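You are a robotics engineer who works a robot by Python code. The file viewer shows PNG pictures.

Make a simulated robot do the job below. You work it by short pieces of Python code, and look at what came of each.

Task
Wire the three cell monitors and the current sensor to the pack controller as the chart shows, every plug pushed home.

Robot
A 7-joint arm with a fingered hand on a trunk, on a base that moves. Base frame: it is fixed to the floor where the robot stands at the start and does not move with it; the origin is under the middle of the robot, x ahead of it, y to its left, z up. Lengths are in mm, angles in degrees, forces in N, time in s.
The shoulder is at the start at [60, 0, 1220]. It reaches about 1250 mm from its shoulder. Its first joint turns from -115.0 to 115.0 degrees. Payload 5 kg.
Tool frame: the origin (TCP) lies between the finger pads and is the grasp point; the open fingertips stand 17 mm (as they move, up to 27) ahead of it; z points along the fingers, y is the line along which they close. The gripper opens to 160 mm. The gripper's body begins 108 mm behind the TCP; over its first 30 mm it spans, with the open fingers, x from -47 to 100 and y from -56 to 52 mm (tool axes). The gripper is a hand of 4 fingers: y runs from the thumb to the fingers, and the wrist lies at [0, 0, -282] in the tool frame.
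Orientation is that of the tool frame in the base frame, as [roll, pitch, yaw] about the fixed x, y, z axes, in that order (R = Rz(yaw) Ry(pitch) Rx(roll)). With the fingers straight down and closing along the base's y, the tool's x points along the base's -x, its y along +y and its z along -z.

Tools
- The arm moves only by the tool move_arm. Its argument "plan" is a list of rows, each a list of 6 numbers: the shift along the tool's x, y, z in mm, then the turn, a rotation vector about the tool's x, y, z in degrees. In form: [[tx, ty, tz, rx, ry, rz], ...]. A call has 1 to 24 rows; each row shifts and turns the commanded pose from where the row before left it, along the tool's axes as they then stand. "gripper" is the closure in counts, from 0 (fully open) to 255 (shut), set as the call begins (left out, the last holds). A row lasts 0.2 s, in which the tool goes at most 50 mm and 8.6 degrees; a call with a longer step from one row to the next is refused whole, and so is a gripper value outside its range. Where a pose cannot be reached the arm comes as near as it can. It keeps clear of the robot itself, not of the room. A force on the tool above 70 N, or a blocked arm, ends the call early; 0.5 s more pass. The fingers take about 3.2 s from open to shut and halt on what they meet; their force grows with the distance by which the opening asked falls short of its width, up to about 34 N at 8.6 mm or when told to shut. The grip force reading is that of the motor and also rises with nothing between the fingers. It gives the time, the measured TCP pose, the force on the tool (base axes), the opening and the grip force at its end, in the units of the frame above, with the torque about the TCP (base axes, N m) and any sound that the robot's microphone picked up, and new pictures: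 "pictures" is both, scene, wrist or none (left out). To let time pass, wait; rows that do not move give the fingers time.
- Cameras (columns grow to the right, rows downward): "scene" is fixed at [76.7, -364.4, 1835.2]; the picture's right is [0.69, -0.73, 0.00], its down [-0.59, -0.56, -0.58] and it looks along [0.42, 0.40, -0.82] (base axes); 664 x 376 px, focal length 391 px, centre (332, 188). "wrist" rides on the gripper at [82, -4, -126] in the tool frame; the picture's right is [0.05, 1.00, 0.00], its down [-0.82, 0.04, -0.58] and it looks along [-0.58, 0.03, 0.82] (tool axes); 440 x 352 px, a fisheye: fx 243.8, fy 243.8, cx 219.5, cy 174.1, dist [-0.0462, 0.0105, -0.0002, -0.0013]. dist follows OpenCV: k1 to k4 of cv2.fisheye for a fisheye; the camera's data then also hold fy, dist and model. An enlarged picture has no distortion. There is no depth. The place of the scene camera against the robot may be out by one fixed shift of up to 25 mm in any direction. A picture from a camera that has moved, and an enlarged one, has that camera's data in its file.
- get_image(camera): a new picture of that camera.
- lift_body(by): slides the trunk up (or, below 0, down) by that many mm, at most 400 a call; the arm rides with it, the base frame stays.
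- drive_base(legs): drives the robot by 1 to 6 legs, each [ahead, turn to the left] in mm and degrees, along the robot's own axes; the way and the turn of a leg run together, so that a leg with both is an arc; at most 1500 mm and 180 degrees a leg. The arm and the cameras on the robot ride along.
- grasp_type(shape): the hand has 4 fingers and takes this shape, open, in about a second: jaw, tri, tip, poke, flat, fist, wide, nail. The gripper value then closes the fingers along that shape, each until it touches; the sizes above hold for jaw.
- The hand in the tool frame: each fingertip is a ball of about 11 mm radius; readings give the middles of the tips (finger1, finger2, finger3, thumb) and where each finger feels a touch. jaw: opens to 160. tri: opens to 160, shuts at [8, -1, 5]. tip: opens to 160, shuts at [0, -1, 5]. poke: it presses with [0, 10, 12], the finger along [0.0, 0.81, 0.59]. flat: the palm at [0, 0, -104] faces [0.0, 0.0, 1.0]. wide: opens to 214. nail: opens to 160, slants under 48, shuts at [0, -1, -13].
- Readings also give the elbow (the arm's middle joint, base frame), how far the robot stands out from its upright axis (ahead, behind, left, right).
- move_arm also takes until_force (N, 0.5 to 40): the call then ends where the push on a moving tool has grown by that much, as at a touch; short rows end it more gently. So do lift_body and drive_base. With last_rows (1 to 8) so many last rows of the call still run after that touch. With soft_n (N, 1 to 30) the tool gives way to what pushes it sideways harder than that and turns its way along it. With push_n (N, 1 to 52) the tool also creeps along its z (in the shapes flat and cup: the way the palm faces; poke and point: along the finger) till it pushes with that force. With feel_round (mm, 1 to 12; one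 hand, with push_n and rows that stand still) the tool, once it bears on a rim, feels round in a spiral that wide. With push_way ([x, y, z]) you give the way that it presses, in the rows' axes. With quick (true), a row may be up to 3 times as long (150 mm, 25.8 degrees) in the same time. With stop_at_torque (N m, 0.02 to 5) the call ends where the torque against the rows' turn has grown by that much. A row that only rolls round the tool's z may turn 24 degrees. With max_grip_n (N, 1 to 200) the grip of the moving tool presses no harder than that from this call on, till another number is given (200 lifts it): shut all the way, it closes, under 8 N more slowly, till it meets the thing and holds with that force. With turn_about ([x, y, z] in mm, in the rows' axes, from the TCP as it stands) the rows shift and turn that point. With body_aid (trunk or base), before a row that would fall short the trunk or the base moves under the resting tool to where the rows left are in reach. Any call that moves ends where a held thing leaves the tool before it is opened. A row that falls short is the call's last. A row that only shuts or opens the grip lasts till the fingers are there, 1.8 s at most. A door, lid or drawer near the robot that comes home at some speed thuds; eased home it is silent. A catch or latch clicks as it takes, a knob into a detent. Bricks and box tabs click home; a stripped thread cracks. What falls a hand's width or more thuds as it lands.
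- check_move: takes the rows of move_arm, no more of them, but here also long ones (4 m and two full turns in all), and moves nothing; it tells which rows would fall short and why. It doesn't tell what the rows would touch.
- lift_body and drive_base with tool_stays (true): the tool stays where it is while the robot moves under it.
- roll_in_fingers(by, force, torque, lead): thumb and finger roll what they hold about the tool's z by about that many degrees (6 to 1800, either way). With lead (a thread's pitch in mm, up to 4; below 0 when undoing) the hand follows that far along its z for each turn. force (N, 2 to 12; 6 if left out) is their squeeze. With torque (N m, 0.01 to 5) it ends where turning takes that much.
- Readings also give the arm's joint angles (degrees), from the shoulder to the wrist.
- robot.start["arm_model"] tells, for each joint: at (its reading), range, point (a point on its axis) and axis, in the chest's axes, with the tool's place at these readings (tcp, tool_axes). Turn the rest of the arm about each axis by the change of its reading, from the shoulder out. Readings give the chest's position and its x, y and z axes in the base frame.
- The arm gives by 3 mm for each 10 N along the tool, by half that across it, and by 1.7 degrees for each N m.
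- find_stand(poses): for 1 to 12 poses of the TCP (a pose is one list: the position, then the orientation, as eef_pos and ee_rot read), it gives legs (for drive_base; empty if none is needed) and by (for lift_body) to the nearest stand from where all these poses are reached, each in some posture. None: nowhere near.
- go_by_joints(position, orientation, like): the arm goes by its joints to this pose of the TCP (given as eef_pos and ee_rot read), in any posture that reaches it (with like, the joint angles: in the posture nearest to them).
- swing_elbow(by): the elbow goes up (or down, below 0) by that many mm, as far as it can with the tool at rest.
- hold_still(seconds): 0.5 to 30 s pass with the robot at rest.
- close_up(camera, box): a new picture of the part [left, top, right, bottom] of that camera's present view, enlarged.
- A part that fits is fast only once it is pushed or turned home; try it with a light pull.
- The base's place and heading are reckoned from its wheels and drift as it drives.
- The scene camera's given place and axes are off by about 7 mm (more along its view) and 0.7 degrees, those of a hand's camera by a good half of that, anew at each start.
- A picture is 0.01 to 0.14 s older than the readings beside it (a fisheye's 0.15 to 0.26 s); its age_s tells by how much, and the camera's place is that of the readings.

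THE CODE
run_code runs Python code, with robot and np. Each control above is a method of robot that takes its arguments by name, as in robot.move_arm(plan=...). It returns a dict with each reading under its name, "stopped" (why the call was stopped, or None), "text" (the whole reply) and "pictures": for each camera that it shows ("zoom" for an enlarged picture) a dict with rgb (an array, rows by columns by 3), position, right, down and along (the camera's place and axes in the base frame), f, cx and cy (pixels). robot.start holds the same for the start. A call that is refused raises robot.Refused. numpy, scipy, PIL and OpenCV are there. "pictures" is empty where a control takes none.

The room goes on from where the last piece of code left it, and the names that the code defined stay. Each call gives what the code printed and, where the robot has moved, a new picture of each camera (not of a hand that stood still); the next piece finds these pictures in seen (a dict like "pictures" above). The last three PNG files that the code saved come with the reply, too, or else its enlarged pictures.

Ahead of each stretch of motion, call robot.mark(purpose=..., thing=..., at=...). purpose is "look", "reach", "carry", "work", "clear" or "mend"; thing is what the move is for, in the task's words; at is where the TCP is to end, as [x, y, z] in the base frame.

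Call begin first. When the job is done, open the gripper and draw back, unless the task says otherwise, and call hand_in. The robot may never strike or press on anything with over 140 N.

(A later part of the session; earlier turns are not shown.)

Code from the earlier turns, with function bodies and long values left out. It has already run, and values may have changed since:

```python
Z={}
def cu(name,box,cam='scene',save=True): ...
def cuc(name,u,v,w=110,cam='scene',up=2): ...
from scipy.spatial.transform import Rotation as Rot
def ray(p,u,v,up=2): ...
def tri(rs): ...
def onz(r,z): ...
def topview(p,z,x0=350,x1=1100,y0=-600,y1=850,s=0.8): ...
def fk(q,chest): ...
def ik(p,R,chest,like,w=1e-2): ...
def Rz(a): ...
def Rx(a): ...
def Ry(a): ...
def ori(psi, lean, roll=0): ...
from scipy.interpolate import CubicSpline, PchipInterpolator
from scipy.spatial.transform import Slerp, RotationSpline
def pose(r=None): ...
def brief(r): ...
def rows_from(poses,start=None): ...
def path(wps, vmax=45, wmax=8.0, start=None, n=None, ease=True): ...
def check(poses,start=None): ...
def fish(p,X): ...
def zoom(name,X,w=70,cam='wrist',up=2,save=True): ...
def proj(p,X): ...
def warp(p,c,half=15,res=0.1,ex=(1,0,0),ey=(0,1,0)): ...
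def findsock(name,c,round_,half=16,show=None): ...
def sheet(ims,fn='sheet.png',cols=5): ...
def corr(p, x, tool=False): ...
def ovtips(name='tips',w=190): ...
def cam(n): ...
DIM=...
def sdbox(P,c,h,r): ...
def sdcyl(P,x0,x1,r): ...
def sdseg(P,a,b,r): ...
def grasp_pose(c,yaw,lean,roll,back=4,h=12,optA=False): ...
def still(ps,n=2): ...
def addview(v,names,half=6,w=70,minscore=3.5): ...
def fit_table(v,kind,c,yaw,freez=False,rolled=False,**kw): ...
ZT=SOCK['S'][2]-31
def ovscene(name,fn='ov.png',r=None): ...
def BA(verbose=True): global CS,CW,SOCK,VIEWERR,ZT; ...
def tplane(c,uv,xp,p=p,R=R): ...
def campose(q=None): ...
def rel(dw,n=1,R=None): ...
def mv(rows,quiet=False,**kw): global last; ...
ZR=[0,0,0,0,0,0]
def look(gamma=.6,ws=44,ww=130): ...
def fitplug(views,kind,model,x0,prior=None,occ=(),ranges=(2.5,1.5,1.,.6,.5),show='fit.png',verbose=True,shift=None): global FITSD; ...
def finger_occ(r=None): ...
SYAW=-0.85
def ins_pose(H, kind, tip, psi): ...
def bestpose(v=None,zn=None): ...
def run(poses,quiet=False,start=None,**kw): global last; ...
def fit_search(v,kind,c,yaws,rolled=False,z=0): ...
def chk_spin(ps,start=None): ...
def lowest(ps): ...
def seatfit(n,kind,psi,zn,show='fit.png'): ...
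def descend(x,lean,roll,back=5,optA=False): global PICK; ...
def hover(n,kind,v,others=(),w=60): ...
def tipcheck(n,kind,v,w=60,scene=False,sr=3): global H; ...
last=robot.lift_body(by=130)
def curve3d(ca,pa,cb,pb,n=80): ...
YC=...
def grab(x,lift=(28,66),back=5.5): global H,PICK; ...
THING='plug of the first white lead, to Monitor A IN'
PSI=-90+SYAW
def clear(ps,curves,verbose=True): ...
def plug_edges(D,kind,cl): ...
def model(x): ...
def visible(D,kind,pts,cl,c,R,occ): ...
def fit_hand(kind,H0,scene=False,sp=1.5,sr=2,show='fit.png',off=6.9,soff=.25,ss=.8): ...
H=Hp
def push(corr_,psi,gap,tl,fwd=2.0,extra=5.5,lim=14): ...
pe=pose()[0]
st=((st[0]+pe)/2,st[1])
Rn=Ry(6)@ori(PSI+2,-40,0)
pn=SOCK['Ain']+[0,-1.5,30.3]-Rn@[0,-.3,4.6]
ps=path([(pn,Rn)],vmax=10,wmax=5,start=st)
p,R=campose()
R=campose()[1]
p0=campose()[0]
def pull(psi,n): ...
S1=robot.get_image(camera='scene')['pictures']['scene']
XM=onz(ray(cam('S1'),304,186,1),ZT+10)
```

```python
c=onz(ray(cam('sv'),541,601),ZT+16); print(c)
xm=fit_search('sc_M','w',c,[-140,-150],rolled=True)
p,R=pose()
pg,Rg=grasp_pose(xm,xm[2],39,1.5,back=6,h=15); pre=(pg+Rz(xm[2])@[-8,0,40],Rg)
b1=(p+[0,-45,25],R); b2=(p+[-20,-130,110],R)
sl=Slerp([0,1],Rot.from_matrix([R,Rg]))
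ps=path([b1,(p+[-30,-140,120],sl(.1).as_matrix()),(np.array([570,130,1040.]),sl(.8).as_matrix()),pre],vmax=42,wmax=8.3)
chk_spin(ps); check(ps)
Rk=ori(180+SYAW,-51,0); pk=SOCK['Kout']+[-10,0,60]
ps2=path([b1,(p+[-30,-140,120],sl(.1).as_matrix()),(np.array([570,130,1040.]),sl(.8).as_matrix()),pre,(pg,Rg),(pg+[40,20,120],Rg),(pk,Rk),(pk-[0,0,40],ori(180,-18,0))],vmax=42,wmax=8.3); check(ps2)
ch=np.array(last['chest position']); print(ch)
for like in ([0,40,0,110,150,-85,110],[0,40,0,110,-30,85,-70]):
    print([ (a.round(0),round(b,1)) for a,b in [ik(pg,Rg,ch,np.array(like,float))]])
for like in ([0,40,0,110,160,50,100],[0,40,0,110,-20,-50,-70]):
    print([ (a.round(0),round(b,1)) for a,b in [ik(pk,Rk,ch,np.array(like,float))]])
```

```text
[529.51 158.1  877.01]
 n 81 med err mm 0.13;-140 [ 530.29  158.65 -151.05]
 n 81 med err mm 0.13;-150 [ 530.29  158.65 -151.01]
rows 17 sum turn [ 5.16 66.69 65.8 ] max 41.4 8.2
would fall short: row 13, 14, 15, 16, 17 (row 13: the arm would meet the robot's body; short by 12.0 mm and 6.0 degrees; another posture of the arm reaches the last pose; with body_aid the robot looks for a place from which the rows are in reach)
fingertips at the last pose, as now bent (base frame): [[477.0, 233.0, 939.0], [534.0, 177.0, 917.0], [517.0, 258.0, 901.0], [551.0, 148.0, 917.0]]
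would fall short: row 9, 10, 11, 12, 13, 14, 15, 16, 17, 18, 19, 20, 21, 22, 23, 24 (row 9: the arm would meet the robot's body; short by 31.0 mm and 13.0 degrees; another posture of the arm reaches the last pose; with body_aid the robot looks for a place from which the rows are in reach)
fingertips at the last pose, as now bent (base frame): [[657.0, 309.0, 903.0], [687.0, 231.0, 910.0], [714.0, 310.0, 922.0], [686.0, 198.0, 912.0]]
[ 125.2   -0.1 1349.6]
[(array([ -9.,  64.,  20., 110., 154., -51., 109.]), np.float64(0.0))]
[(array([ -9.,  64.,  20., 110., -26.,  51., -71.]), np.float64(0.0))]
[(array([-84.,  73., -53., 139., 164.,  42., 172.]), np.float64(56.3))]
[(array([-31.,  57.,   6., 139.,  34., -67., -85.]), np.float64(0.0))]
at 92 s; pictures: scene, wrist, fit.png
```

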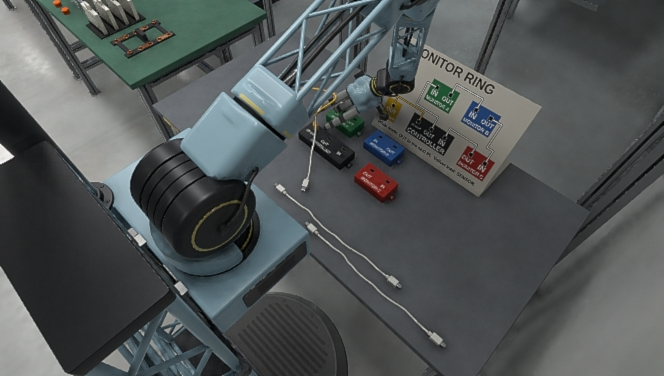

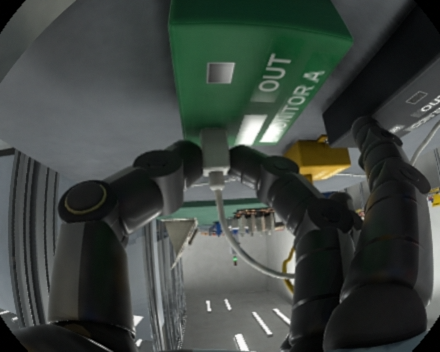

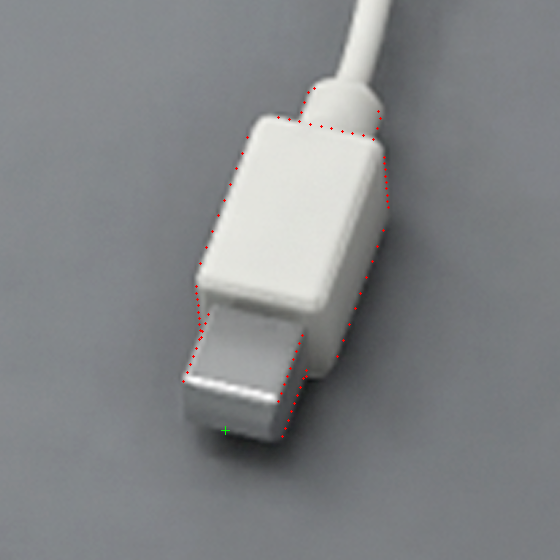

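```python
def chartpts():
    P=[]
    for y in np.arange(-245,185,12):
        for t in np.linspace(0,1,26): P.append([850+(y+245)*.014+158*t,y,862+252*t])
    return np.array(P)
CH=chartpts()
a=onz(ray(cam('chart'),143,203,1),ZT); b=onz(ray(cam('chart'),374,360,1),ZT); print('chart foot',a,b)
q_now=np.array(last['joint angles'])
retreat=[(p+[0,-45,22],R),(p+[-70,-150,130],R)]
q1,e=ik(*retreat[-1],ch,q_now); print(q1.round(0),e)
pp=(pg+Rz(xm[2])@[-8,0,95],Rg)
q2,e=ik(*pp,ch,np.array([-9,60,15,110,-26,51,-71.])); print(q2.round(0),e)
tr=[fk(q1+(q2-q1)*t,ch)[:2] for t in np.linspace(0,1,13)]
print([t[0].round(0).tolist() for t in tr])
WC=np.array([[816,276,935],[812,276,970],[780,268,1005],[740,258,1008],[690,245,965],[640,222,905],[590,192,870]]); WC=CubicSpline(np.arange(7),WC)(np.linspace(0,6,60))
clear(tr,[YC,WC]); clear(tr,[CH]); ps=path(retreat,vmax=40); clear(ps,[CH]); check(ps)
```

```text
chart foot [864.05 178.68 861.01] [ 859.1  -245.08  861.01]
[ 13.  45.  10. 114.  49.  45. 133.] 0.0005165352284746907
[ -8.  54.  21. 114. -21.  57. -74.] 0.0002198433568257629
[[748.0, 124.0, 1047.0], [720.0, 143.0, 1039.0], [693.0, 157.0, 1032.0], [667.0, 168.0, 1025.0], [643.0, 175.0, 1019.0], [620.0, 180.0, 1012.0], [600.0, 181.0, 1007.0], [583.0, 181.0, 1001.0], [569.0, 179.0, 995.0], [558.0, 176.0, 990.0], [551.0, 172.0, 985.0], [546.0, 169.0, 980.0], [545.0, 167.0, 975.0]]
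108/14(998) 85/9(990) 72/14(975) 58/14(957) 55/14(943) 63/14(934) 53/0(930) 15/0(922) 17/1(918) 13/4(918) 40/5(923) 69/5(931) 80/13(942)
136/11(998) 160/11(990) 156/12(975) 157/12(957) 172/12(943) 177/1(934) 175/1(930) 190/1(922) 197/4(918) 221/4(918) 237/13(923) 246/13(931) 259/13(942)
37/11(877) 26/11(895) 40/11(917) 64/11(940) 92/11(964) 123/11(988) 136/11(998)
every row is in reach
fingertips at the last pose, as now bent (base frame): [[652.0, 100.0, 1037.0], [731.0, 126.0, 1046.0], [654.0, 146.0, 1075.0], [764.0, 125.0, 1044.0]]
at 92 s; pictures: scene, wrist
```

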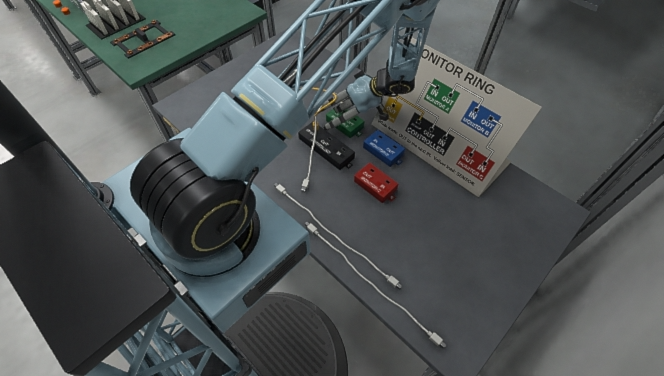

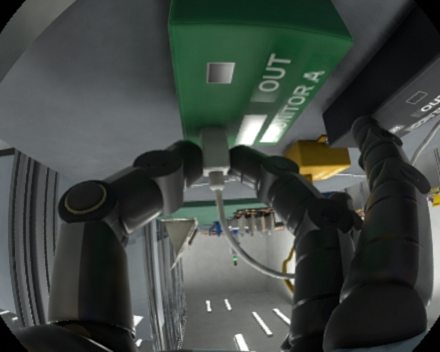

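```python
robot.mark(purpose='clear',thing='plug of the first white lead',at=retreat[-1][0].tolist())
mv([ZR]*2,gripper=207,quiet=True)
run(path(retreat,vmax=40))
robot.mark(purpose='reach',thing='second plug of the first white lead',at=pg.tolist())
pp=(pg+[10,-15,150],Rg); q2,e=ik(*pp,ch,np.array([-9,55,15,110,-22,55,-73.])); q1=np.array(last['joint angles'])
tr=[fk(q1+(q2-q1)*t,ch)[:2] for t in np.linspace(0,1,13)]; clear(tr,[YC,WC]); clear(tr,[CH])
def eul(R): return Rot.from_matrix(R).as_euler('xyz',degrees=True).tolist()
last=robot.go_by_joints(position=pp[0].tolist(),orientation=eul(pp[1]),like=q2.tolist()); brief(last)
zoom('v17_M',[xm[0],xm[1],ZT+8],80)
zoom('sv',[700,250,930],170,'scene')
```

```text
{'stopped': None, 'time': 95.8, 'eef_pos': [746.7, 123.4, 1048.9], 'ee_rot': [172.1, 39.9, -94.3], 'ft_force': [-0.1, -0.2, -0.2], 'moment': [0.02, 0.02, 0.0], 'width': 31.9, 'gripper_force': 0.0, 'fingertips': [[29.6, 124.7, -15.2], [-0.2, 26.0, 6.1], [-30.3, 124.8, -15.5], [-0.2, -28.4, 4.2]], 'joint angles': [13.2, 45.1, 9.5, 113.7, 49.7, 44.7, 132.3], 'elbow': [557.2, -82.5, 1673.6]}
joints allow a turn about the tool's z of: [50.0, -360.0]
err [-0.3 -0.1  2.3] [ 0.16 -0.13 -0.04]
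107/14(999) 87/9(996) 76/14(984) 66/14(971) 67/14(962) 79/14(957) 64/0(958) 36/0(955) 39/1(955) 44/4(960) 61/4(969) 98/5(982) 121/13(997)
135/11(999) 162/11(996) 160/12(984) 165/12(971) 182/12(962) 187/1(957) 189/1(958) 205/1(955) 213/4(955) 236/4(960) 260/13(969) 269/13(982) 281/13(997)
{'stopped': None, 'time': 103.3, 'eef_pos': [548.1, 147.4, 1029.5], 'ee_rot': [178.0, -39.2, -149.9], 'ft_force': [0.6, -0.5, 0.1], 'moment': [0.01, 0.0, 0.02], 'width': 31.9, 'gripper_force': 0.1, 'fingertips': [[29.6, 124.7, -15.2], [-0.2, 26.0, 6.1], [-30.3, 124.8, -15.5], [-0.2, -28.4, 4.2]], 'joint angles': [-6.2, 47.5, 21.2, 116.5, -18.3, 60.0, -77.8], 'elbow': [574.2, 58.2, 1657.6]}
at 103 s; pictures: scene, wrist, v17_M.png, sv.png
```

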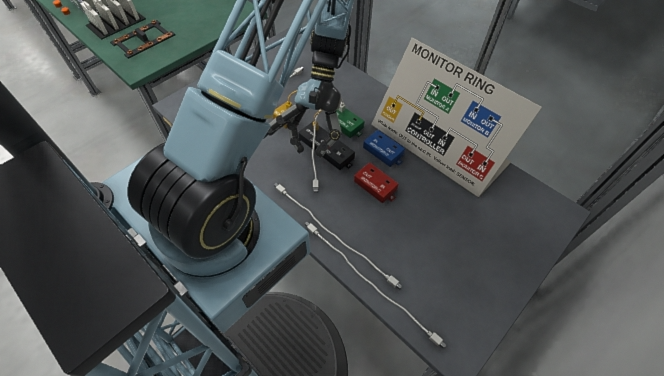

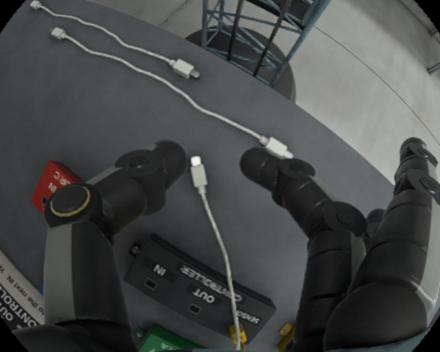

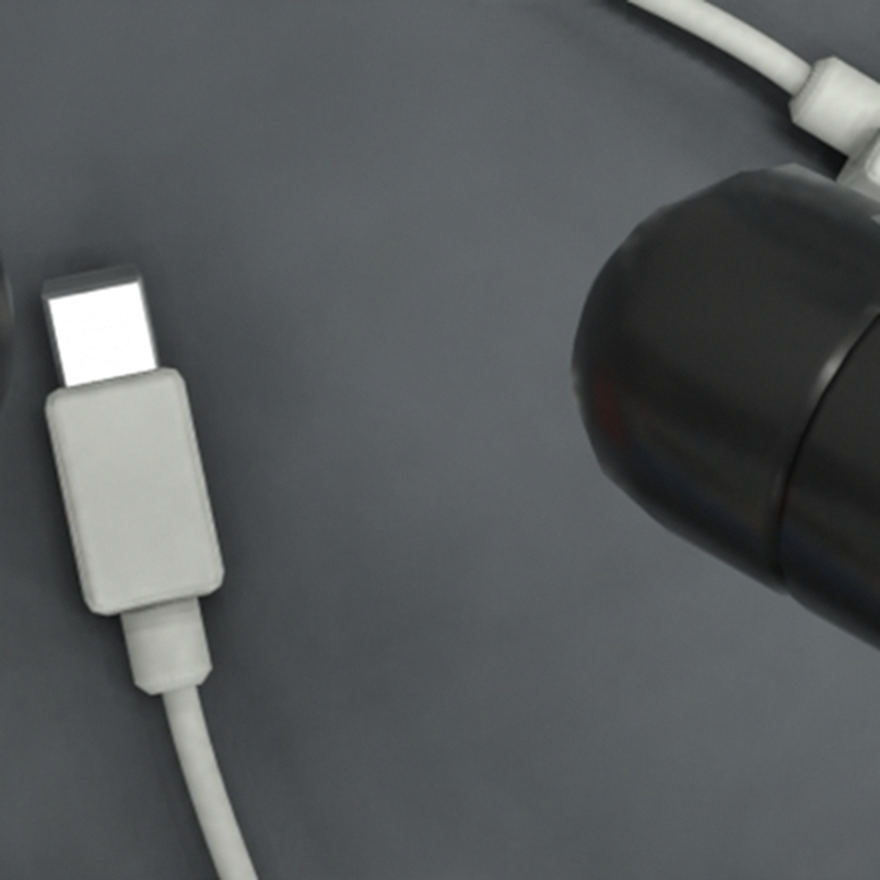

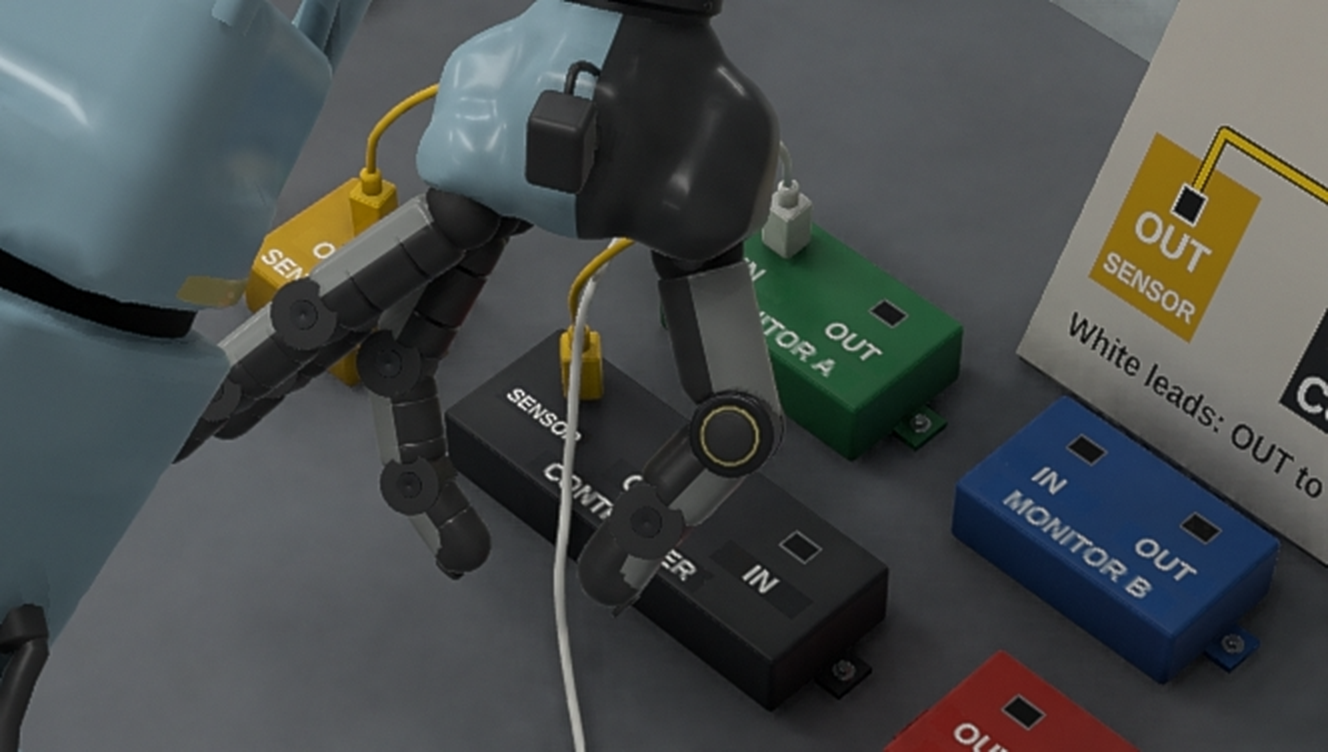

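```python
ROLLED=True; KIND='w'
c=onz(ray(cam('v17_M'),135,490),ZT+16); c2=onz(ray(cam('v17_M'),95,285),ZT+12); yaw=np.degrees(np.arctan2(*(c2-c)[1::-1])); print(c,yaw)
x=fit_table(['v17_M'],'w',c,yaw,rolled=True)
def approach(x,lean,roll,back=6):
    global PICK
    st=campose(); pg,Rg=grasp_pose(x,x[2],lean,roll,back=back,h=15)
    robot.mark(purpose='reach',thing=THING,at=pg.tolist())
    ps=path([(pg+Rz(x[2])@[-6,0,60],Rg),(pg+[0,0,20],Rg)],vmax=38,start=st); r=check(ps,st)
    assert 'every row' in r['text']
    run(still(ps,2),start=st,quiet=True)
    zoom('pk0',[x[0],x[1],ZT+8],100,save=False); x=fit_table(['pk0'],KIND,x,x[2],rolled=ROLLED,show=None)
    return descend(x,lean,roll,back)
THING='second plug of the first white lead'
x=approach(x,41,2,back=6.5)
```

```text
[549.86 135.41 877.01] -136.95518489186736
 n 83 med err mm 0.07;['v17_M'] [ 549.8   135.23 -136.24   -0.01] z 868.7007840095957
every row is in reach
fingertips at the last pose, as now bent (base frame): [[463.0, 223.0, 935.0], [537.0, 159.0, 896.0], [495.0, 256.0, 896.0], [576.0, 121.0, 896.0]]
err [-0.1  0.6  0.3] [-0.01  0.13  0.3 ]
 n 91 med err mm 0.09;['pk0'] [ 550.47  134.99 -136.3    -0.01] z 868.695324369479
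{'stopped': "stopped in row 6: the force on the tool changed by as much as was asked; the commanded pose now lies on the row's line, as far along as the tool got", 'time': 106.5, 'eef_pos': [559.5, 142.0, 881.4], 'ee_rot': [177.5, -41.0, -134.7], 'ft_force': [0.7, 0.3, 1.9], 'moment': [-0.08, -0.02, 0.01], 'width': 30.8, 'gripper_force': 0.1, 'fingertips': [[29.6, 124.7, -15.2], [-0.2, 26.0, 6.1], [-30.3, 124.8, -15.5], [-0.2, -28.4, 4.2]], 'joint angles': [-13.4, 64.5, 16.5, 108.3, -30.8, 54.8, -79.7], 'elbow': [636.5, 119.4, 1528.6]}
touch: [-, -, -, [-8.1, -30.8, 18.8]] | joints allow a turn about the tool's z of: [330.0, -120.0] | stopped in row 6: the force on the tool changed by as much as was asked; the commanded pose now lies on the row's line, as far along as the tool got
err [0.7 0.7 6.8] [-0.07 -0.01 -0.13]
pinch height 15.779730016804365
 n 89 med err mm 0.05;['pk'] [ 550.41  135.49 -136.11   -0.  ] z 868.7052483070935
pinch rel plug [-7.21  0.41  8.03]
at 106 s; pictures: scene, wrist, fit.png
```

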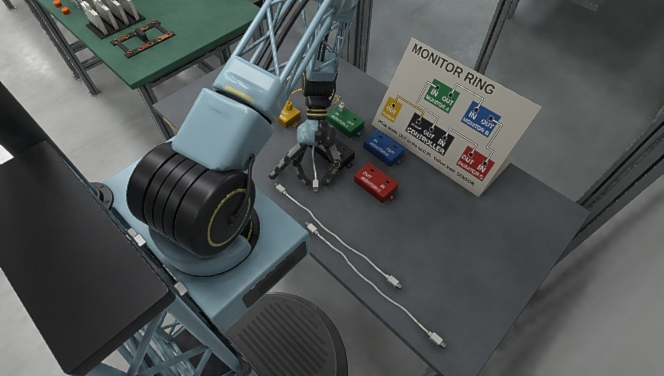

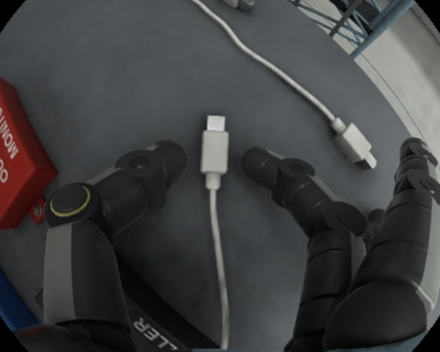

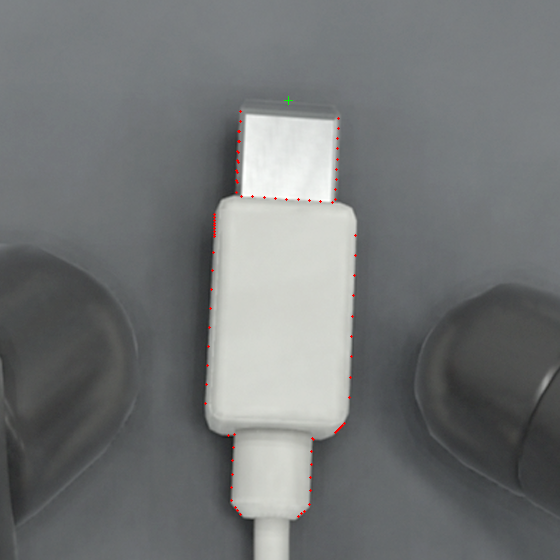

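```python
def ins_pose(H,kind,tip,psi):
    c,Q=H; ez=Rz(psi)@[1,0,0]; ex=np.array([0,0,-1.]); Rp=np.c_[ex,np.cross(ez,ex),ez]
    if ROLLED: Rp=Rp@Rx(90)
    R=Rp@Q.T; D=DIM[kind]; return np.array(tip,float)-R@(c+Q@[D['L']/2+D['tl'],0,0]),R
THING='second plug of the first white lead, to Controller OUT'; DEST=[686,217,916]
grab(x,lift=(20,70),back=6.5)
PSI=180+SYAW
tg=ins_pose(H,'w',SOCK['Kout']+[-15,0,30],PSI); p,R=pose(); sl=Slerp([0,1],Rot.from_matrix([R,tg[1]]))
wps=[(np.array([630,185,1005.]),sl(.6).as_matrix()),tg]
ps=path(wps,vmax=35,wmax=8.3); chk_spin(ps); r=check(ps); clear(ps,[YC])
def pivot(pose_,ang,H=None):
    # turn the hand about the pinch axis toward upright
    p,R=pose_; pv=np.array([0,0,4.6]); R2=R@Ry(ang); return p+R@pv-R2@pv,R2
t4=ins_pose(H,'w',SOCK['Kout']+[0,0,-4],PSI); print(np.degrees(np.arccos(-pivot(t4,33)[1][2,2])))
fin=ins_pose(H,'w',SOCK['Kout']+[0,0,-14],PSI)
clear([t4,pivot(t4,15),pivot(t4,33),pivot(fin,33)],[YC])
check(ps+[t4,pivot(t4,15),pivot(t4,33),pivot(fin,33)])
```

```text
{'stopped': None, 'time': 108.7, 'eef_pos': [558.2, 142.7, 880.5], 'ee_rot': [176.8, -40.7, -134.3], 'ft_force': [0.1, 1.0, 2.3], 'moment': [0.26, 0.2, -0.02], 'width': 13.8, 'gripper_force': 6.8, 'fingertips': [[29.8, 106.2, -1.1], [-0.3, 16.7, 6.2], [-29.8, 110.5, -4.8], [0.2, -18.1, 3.8]], 'joint angles': [-13.0, 64.4, 16.7, 108.4, -30.7, 54.8, -80.1], 'elbow': [641.2, 116.6, 1527.1]}
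mean force: [-0.09, 0.07, 0.99] | touch: [-, [-0.7, 9.0, 5.0], [-35.7, 111.5, 1.8], [0.2, -7.2, 5.3]] | joints allow a turn about the tool's z of: [330.0, -120.0]
{'stopped': None, 'time': 110.2, 'eef_pos': [574.0, 156.8, 958.2], 'ee_rot': [177.3, -40.8, -134.6], 'ft_force': [-0.3, 0.0, -0.1], 'moment': [0.0, 0.03, -0.01], 'width': 12.9, 'gripper_force': 5.9, 'fingertips': [[29.7, 94.0, 5.5], [-0.3, 16.7, 6.2], [-29.7, 94.5, 4.2], [0.2, -18.1, 3.8]], 'joint angles': [-12.1, 56.8, 19.4, 109.9, -27.9, 60.8, -81.6], 'elbow': [613.0, 104.6, 1589.1]}
touch: [-, [-0.3, 9.0, 6.2], -, [-0.6, -7.2, 5.4]] | joints allow a turn about the tool's z of: [330.0, -120.0]
 n 51 med err mm 0.10;
 dx [ 0.03  0.38 -1.69  0.35 -0.87 -1.48  0.    0.   -0.94]
 pinch in plug frame [-6.36  7.05 -0.74] axis in tool [ 0.74 -0.03  0.67] angle from z 48.1 y in tool [ 0.67  0.02 -0.74]
rows 13 sum turn [  3.43 -85.67  47.74] max 17.8 8.2
every row is in reach
fingertips at the last pose, as now bent (base frame): [[652.0, 310.0, 938.0], [673.0, 233.0, 957.0], [691.0, 309.0, 983.0], [672.0, 198.0, 958.0]]
64/13(933) 81/13(945) 94/5(954) 87/3(958) 73/3(959) 61/3(959) 51/3(958) 44/3(956) 38/3(951) 31/3(943) 26/7(932) 9/7(919) 2/7(913)
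15.172099831544653
8/7(879) -1/7(878) -9/7(880) -7/7(870)
every row is in reach
fingertips at the last pose, as now bent (base frame): [[658.0, 310.0, 909.0], [688.0, 233.0, 913.0], [716.0, 310.0, 925.0], [687.0, 198.0, 914.0]]
at 110 s; pictures: scene, wrist, fit.png
```

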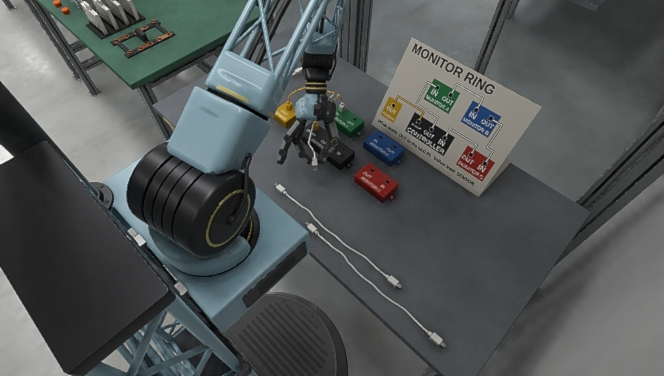

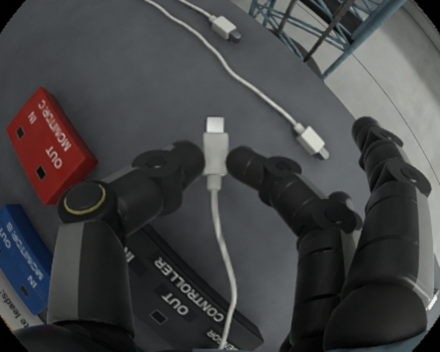

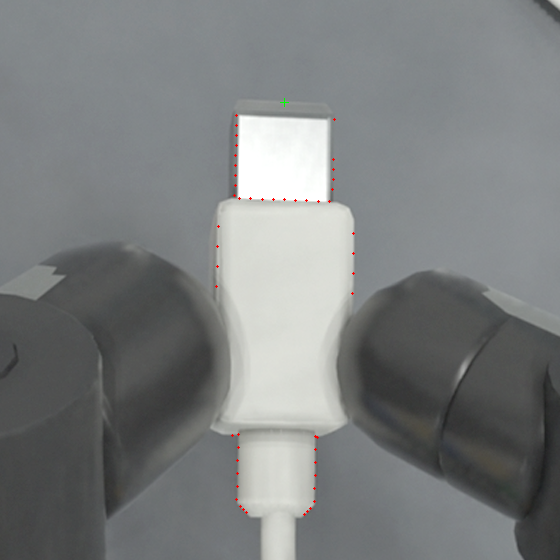

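```python
run(still(ps,2))
H=fit_hand('w',H,sr=1.2)
st=hover('Kout','w','v18',['Kin'])
zoom('sv',[730,240,960],170,'scene')
```

```text
{'stopped': None, 'time': 114.2, 'eef_pos': [669.2, 216.0, 961.3], 'ee_rot': [177.9, 48.2, 178.7], 'ft_force': [-0.2, -1.4, -0.5], 'moment': [0.01, -0.02, -0.01], 'width': 13.0, 'gripper_force': 6.1, 'fingertips': [[29.7, 94.0, 5.5], [-0.3, 16.7, 6.2], [-29.7, 94.5, 4.2], [0.2, -18.1, 3.8]], 'joint angles': [-75.1, 65.2, -35.5, 141.4, 14.1, -47.1, -36.0], 'elbow': [329.0, 444.7, 1529.1]}
mean force: [0.09, -0.11, -0.13] | touch: [-, [0.3, 8.1, 4.8], -, [-0.1, -7.1, 5.3]] | joints allow a turn about the tool's z of: [330.0, -110.0]
err [-0.9 -0.6 -0.4] [-0.32 -0.06 -0.09]
 n 68 med err mm 0.08;
 dx [ 0.19  0.21  0.05 -0.12  0.28 -0.17  0.    0.   -0.81]
 pinch in plug frame [-6.53  6.95 -0.95] axis in tool [ 0.75 -0.03  0.66] angle from z 48.4 y in tool [ 0.66  0.02 -0.75]
tmp [692.58 217.14 894.51] th -1.0 size 9.63 13.40 score 4.9
tmp [691.94 156.06 894.51] th -0.0 size 9.60 13.60 score 6.7
tip rel [-15.93  -1.03  30.6 ] axis [-0.   -0.01 -1.  ] plug y [-1.    0.01  0.  ] viewerr [-0.16  0.86  0.05 -0.06 -0.02 -0.01]
at 114 s; pictures: scene, wrist, fit.png, socks.png, sv.png
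```

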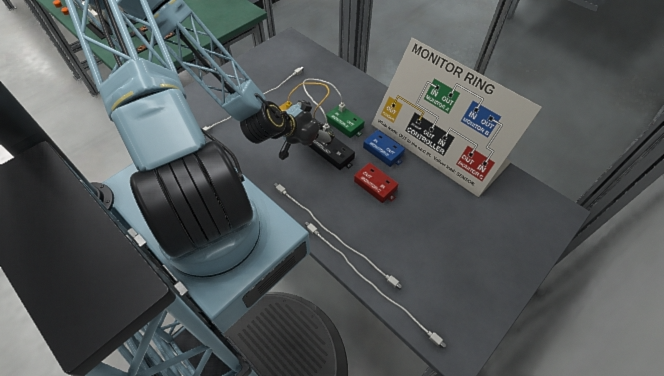

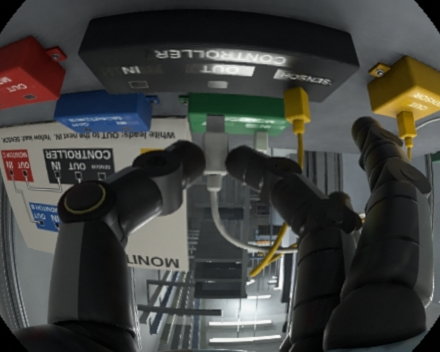

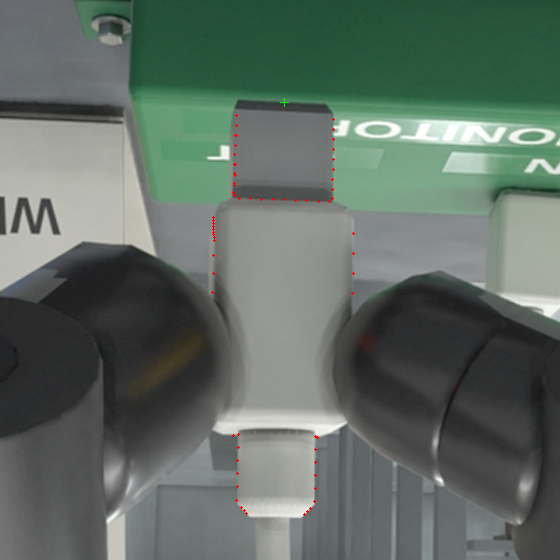

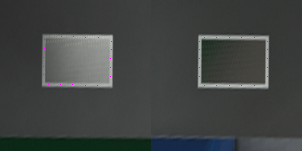

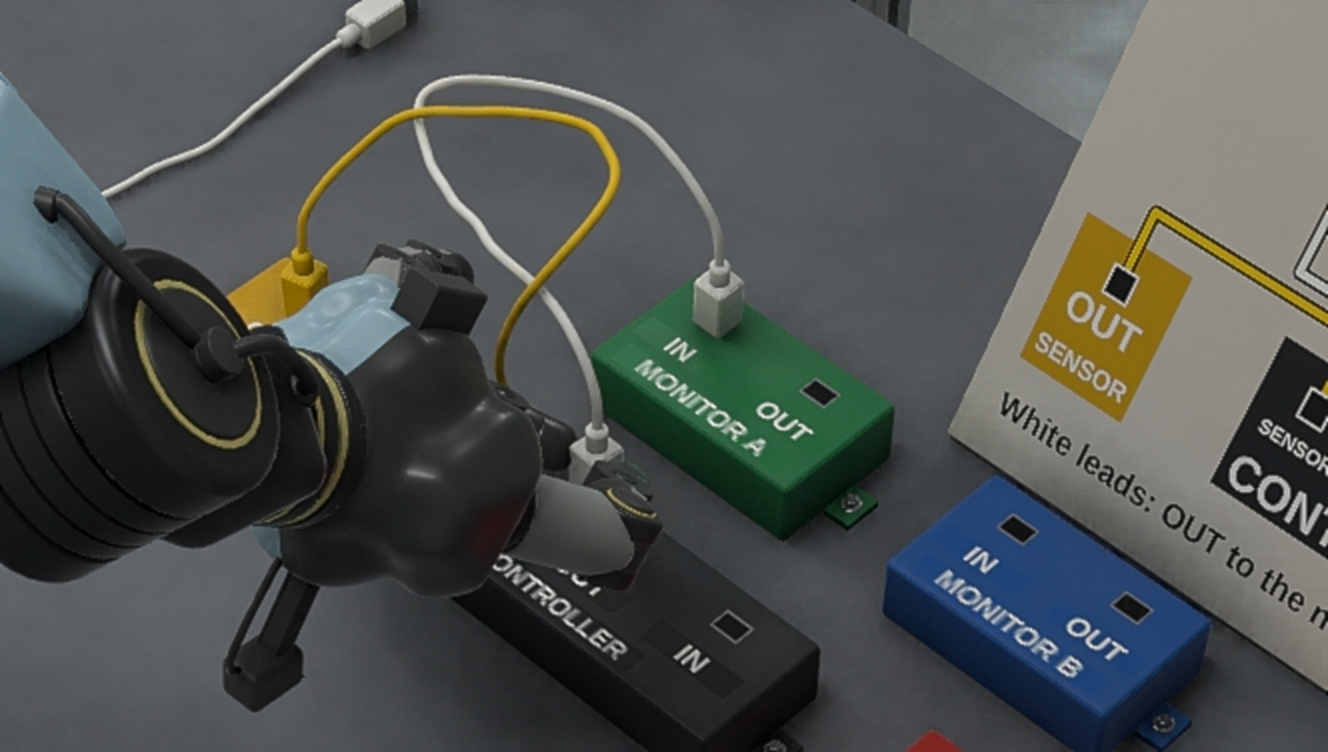

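```python
tg=ins_pose(H,'w',SOCK['Kout']+[0,0,3],PSI)
ps=path([ins_pose(H,'w',SOCK['Kout']+[-3,0,12],PSI),tg],vmax=14,start=st); check(ps,st)
run(still(ps,2),start=st)
tip=tipcheck('Kout','w','v19',sr=.8)
```

```text
every row is in reach
fingertips at the last pose, as now bent (base frame): [[668.0, 311.0, 911.0], [689.0, 234.0, 930.0], [707.0, 310.0, 956.0], [688.0, 199.0, 930.0]]
{'stopped': None, 'time': 116.0, 'eef_pos': [685.8, 215.7, 931.5], 'ee_rot': [177.1, 48.2, 178.3], 'ft_force': [-0.1, 0.7, 0.0], 'moment': [0.01, 0.01, -0.01], 'width': 13.4, 'gripper_force': 6.0, 'fingertips': [[29.7, 94.0, 5.5], [-0.3, 16.7, 6.2], [-29.9, 94.2, 5.2], [0.2, -18.1, 3.8]], 'joint angles': [-72.6, 68.8, -34.3, 138.1, 14.0, -48.4, -35.2], 'elbow': [350.9, 448.0, 1496.1]}
mean force: [0.07, -0.07, -0.24] | touch: [-, [0.9, 8.8, 5.4], -, [-0.1, -6.4, 5.0]] | joints allow a turn about the tool's z of: [330.0, -110.0]
err [ 1.5 -0.2 -0.5] [0.25 0.24 0.13]
 n 63 med err mm 0.10;
 dx [-0.07 -0.23 -0.05  0.06  0.57  0.32 -0.    0.   -0.76]
 pinch in plug frame [-6.44  6.97 -0.72] axis in tool [ 0.75 -0.03  0.66] angle from z 48.9 y in tool [ 0.66  0.02 -0.75]
 tip rel socket [ 1.  -0.2  2.5] by eef [ 0.24 -0.36  0.54] axis [-0.01  0.01 -1.  ] plug y [-1.    0.02  0.01]
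tmp [698.05 216.76 894.32] th -0.0 size 9.80 13.80 score 3.4
 tip rel seen socket [-1.49  0.1   2.5 ]
at 116 s; pictures: scene, wrist, fit.png, tip.png
```

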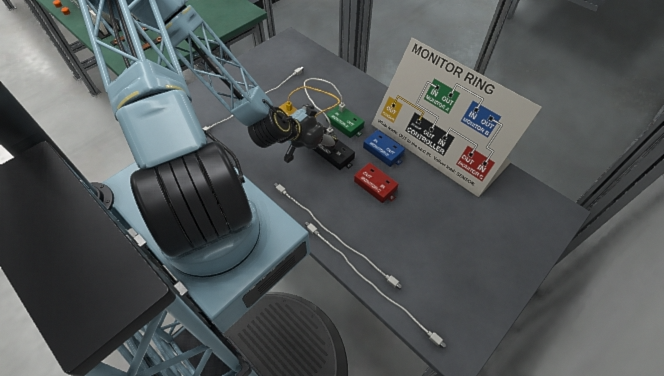

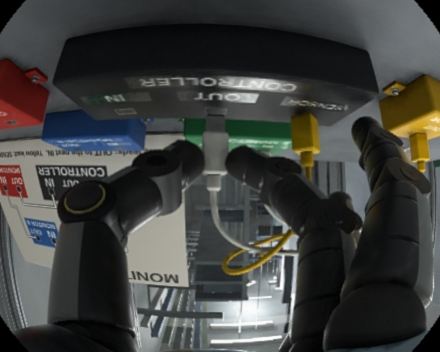

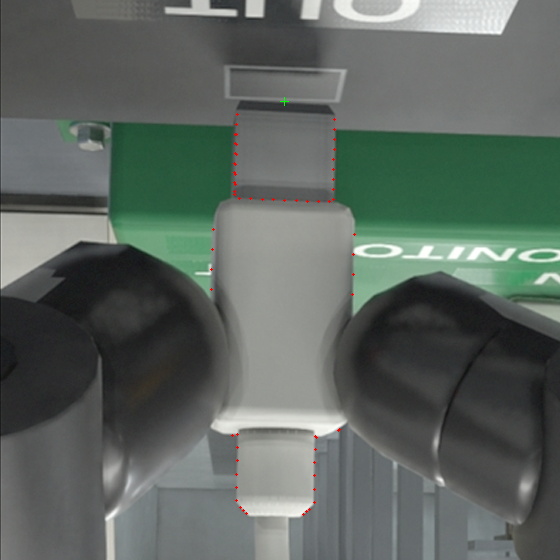

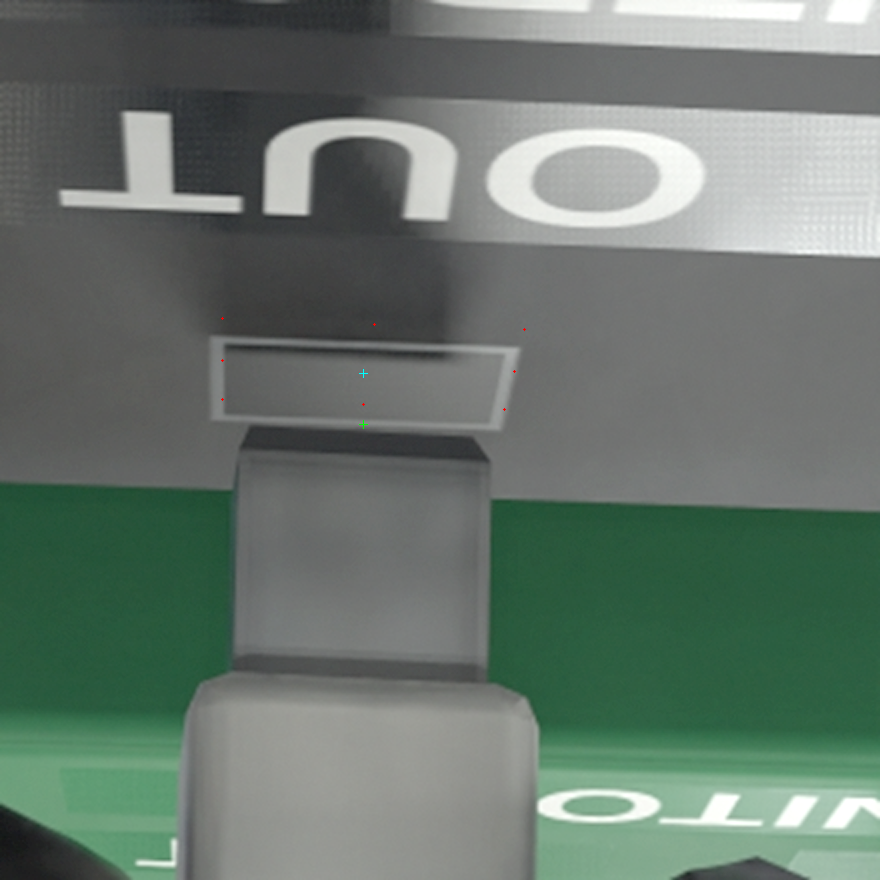

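```python
robot.mark(purpose='work',thing='second plug of the first white lead, into Controller OUT',at=[689,217,918])
def enter(cxy,gap,depth=3.2):
    R=campose()[1]; p0=campose()[0]
    mv(rel([cxy[0],cxy[1],-.4],1,R)+rel([0,0,-(gap+depth-.4)],3,R),until_force=5,gripper=255,max_grip_n=14); print('moved',campose()[0]-p0)
def swing(ang,down=2.5,n=6):
    p,R=campose(); ps=[]
    w=np.array([.6]+[1]*(n-2)+[.6]); u=np.cumsum(w)/w.sum()
    for t in u:
        q=pivot((p,R),ang*t); ps.append((q[0]-[0,0,down*t],q[1]))
    run(still(ps,1),start=(p,R),until_force=8)
enter([-.6,0],1.6)
if not last['stopped']:
    swing(33)
zoom('half',SOCK['Kout']+[0,0,14],120)
p,R=campose(); print('pinch rel socket',p+R@[0,.6,4.6]-SOCK['Kout'],pose()[0]+R@[0,.6,4.6]-SOCK['Kout'])
zoom('sv',[700,230,930],110,'scene')
```

```text
{'stopped': None, 'time': 117.3, 'eef_pos': [684.7, 216.9, 927.5], 'ee_rot': [177.1, 48.3, 177.9], 'ft_force': [-0.6, 0.4, 0.0], 'moment': [-0.01, 0.0, 0.02], 'width': 13.4, 'gripper_force': 5.9, 'fingertips': [[29.7, 94.0, 5.5], [-0.3, 16.7, 6.2], [-29.9, 94.2, 5.2], [0.2, -18.1, 3.8]], 'joint angles': [-72.6, 69.4, -33.9, 137.8, 14.4, -48.7, -35.0], 'elbow': [350.9, 450.7, 1488.9]}
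touch: [-, [-0.2, 9.5, 5.4], -, [-0.1, -6.5, 4.5]] | joints allow a turn about the tool's z of: [330.0, -110.0]
moved [-2.55  0.03 -4.59]
{'stopped': None, 'time': 119.3, 'eef_pos': [685.6, 216.3, 928.2], 'ee_rot': [178.2, 15.5, 179.7], 'ft_force': [-0.2, 1.9, 0.7], 'moment': [0.04, -0.01, -0.02], 'width': 11.5, 'gripper_force': 6.6, 'fingertips': [[29.8, 94.3, 4.6], [0.2, 13.9, 4.6], [-29.9, 94.2, 5.2], [-0.2, -14.7, 2.7]], 'joint angles': [-41.2, 49.3, -16.7, 128.1, -30.1, -12.1, -27.9], 'elbow': [496.8, 256.8, 1643.8]}
touch: [-, [-0.2, 9.2, 5.2], -, [-0.5, -6.9, 3.1]] | joints allow a turn about the tool's z of: [350.0, -210.0]
err [ 0.1  0.8 -0.7] [-0.17 -0.26 -0.13]
pinch rel socket [-8.27  0.62 28.25] [-8.73 -0.01 29.47]
at 119 s; pictures: scene, wrist, half.png, sv.png
```

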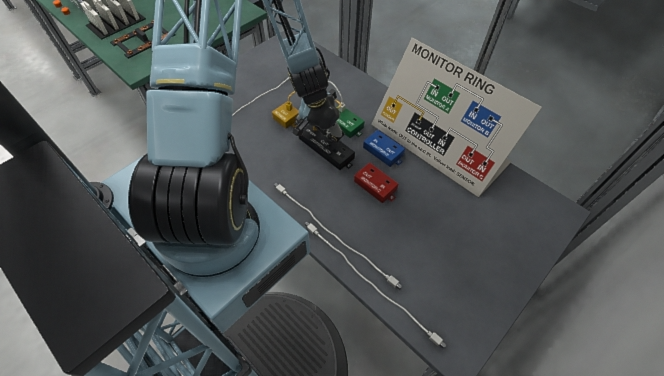

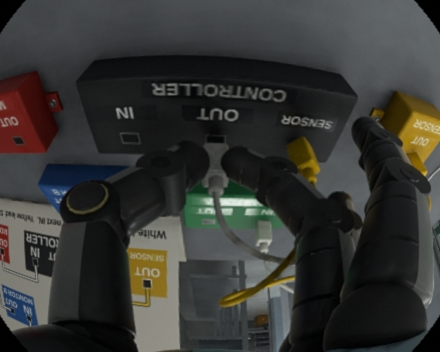

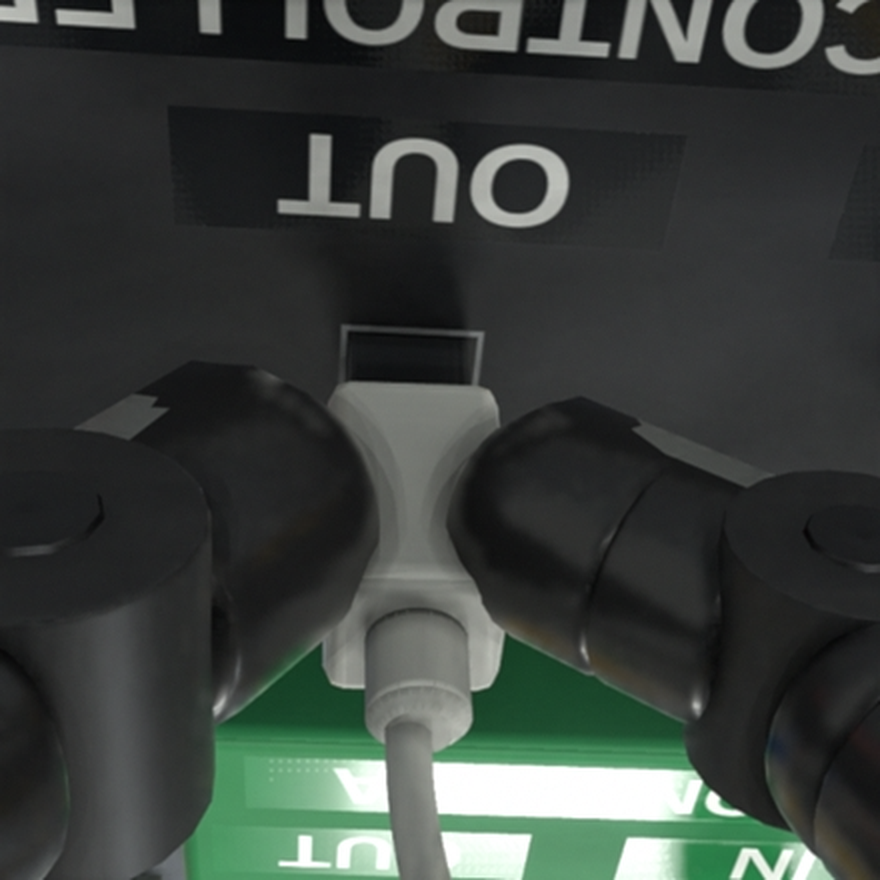

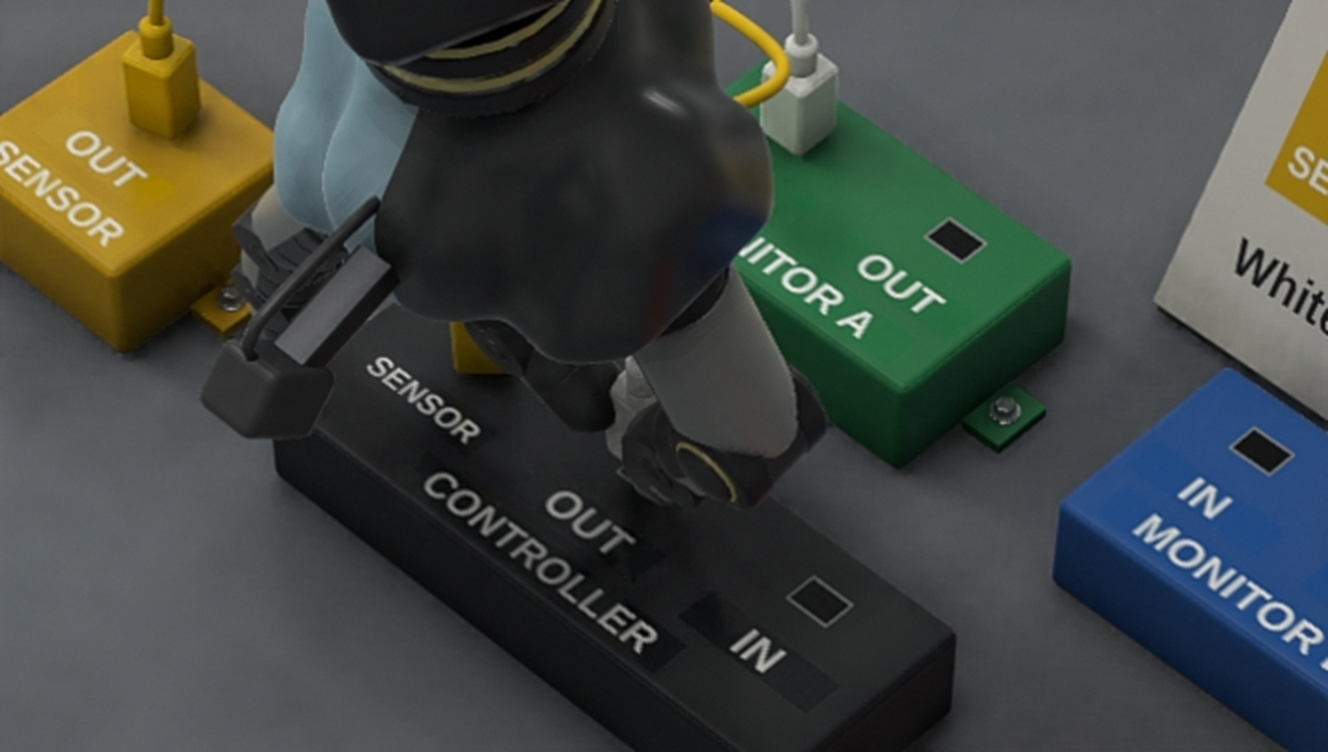

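```python
def fit_socketed(n,zn,psi,depth0=5,show='fit.png',rolled=None):
    rolled=ROLLED if rolled is None else rolled
    ez=Rz(psi)@[1,0,0]; ex=np.array([0,0,-1.]); Rp=np.c_[ex,np.cross(ez,ex),ez]@(Rx(90) if rolled else np.eye(3)); D=DIM['w']
    def model(x):
        Q=Rot.from_rotvec(np.radians(x[3:6])).as_matrix()@Rp
        return SOCK[n]+[x[0],x[1],0]-Q[:,0]*(D['L']/2+D['tl']-x[2]),Q,D
    x0=np.array([0,0,depth0,0,0,0.])
    x=fitplug(zn,'w',model,x0,prior=lambda x:(x-x0)/[.8,.8,3,6,6,3],occ=finger_occ(),ranges=(2,1.5,1,.6,.5),show=show); print(' shift',x[:2],'depth %.1f'%x[2],'tilt',x[3:]); return x
z=zoom('half2',SOCK['Kout']+[0,0,14],100,save=False); Z['tmp']=corr(z,CW)
addview('v20',['Kin']); BA(False); print(VIEWERR['v20'])
cc=corr(z,CW+VIEWERR['v20'])
x=fit_socketed('Kout',[cc],PSI)
p,R=bestpose('v20','v20_Kin'); print([(p+R@t-SOCK['Kout']).round(1) for t in last['fingertips']])
```

```text
tmp [694.89 156.82 894.32] th -0.0 size 9.80 13.60 score 6.5
[-0.95  0.03 -0.29  0.   -0.07 -0.01]
 n 42 med err mm 0.07; shift [-0.04  0.28] depth 4.8 tilt [ 0.19  1.83 -0.66]
[array([-37.6,  92.9,  23.4]), array([-8.8, 12.4, 28.9]), array([20.1, 92.5, 38.8]), array([ -8.9, -16.2,  29.9])]
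at 119 s; pictures: socks.png, fit.png
```

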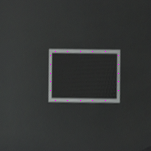

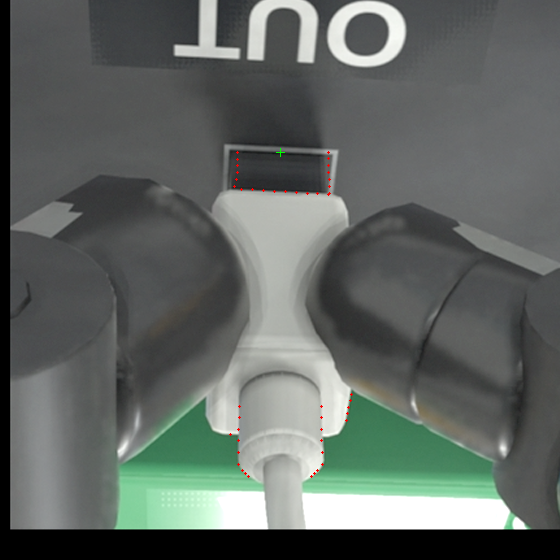

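```python
R=campose()[1]; p0=campose()[0]
mv(rel([1.5,0.3,-15],8,R)+[ZR],until_force=16,gripper=255,max_grip_n=20); print('moved',campose()[0]-p0)
zoom('half',SOCK['Kout']+[0,0,14],110)
```

```text
{'stopped': None, 'time': 121.5, 'eef_pos': [686.6, 216.5, 915.3], 'ee_rot': [178.1, 15.4, 179.6], 'ft_force': [-2.2, -0.7, 12.9], 'moment': [0.01, -0.01, 0.01], 'width': 10.7, 'gripper_force': 19.1, 'fingertips': [[30.6, 94.0, 3.2], [0.3, 12.7, 4.5], [-29.9, 94.2, 5.2], [0.2, -13.2, 3.2]], 'joint angles': [-41.3, 50.9, -16.8, 127.4, -29.6, -13.0, -27.9], 'elbow': [501.3, 264.9, 1634.7]}
touch: [-, [0.3, 9.5, 3.6], -, [-0.8, -7.0, 3.7]] | joints allow a turn about the tool's z of: [350.0, -210.0] | heard: snap
moved [  1.43   0.36 -10.99]
at 121 s; pictures: scene, wrist, half.png
```

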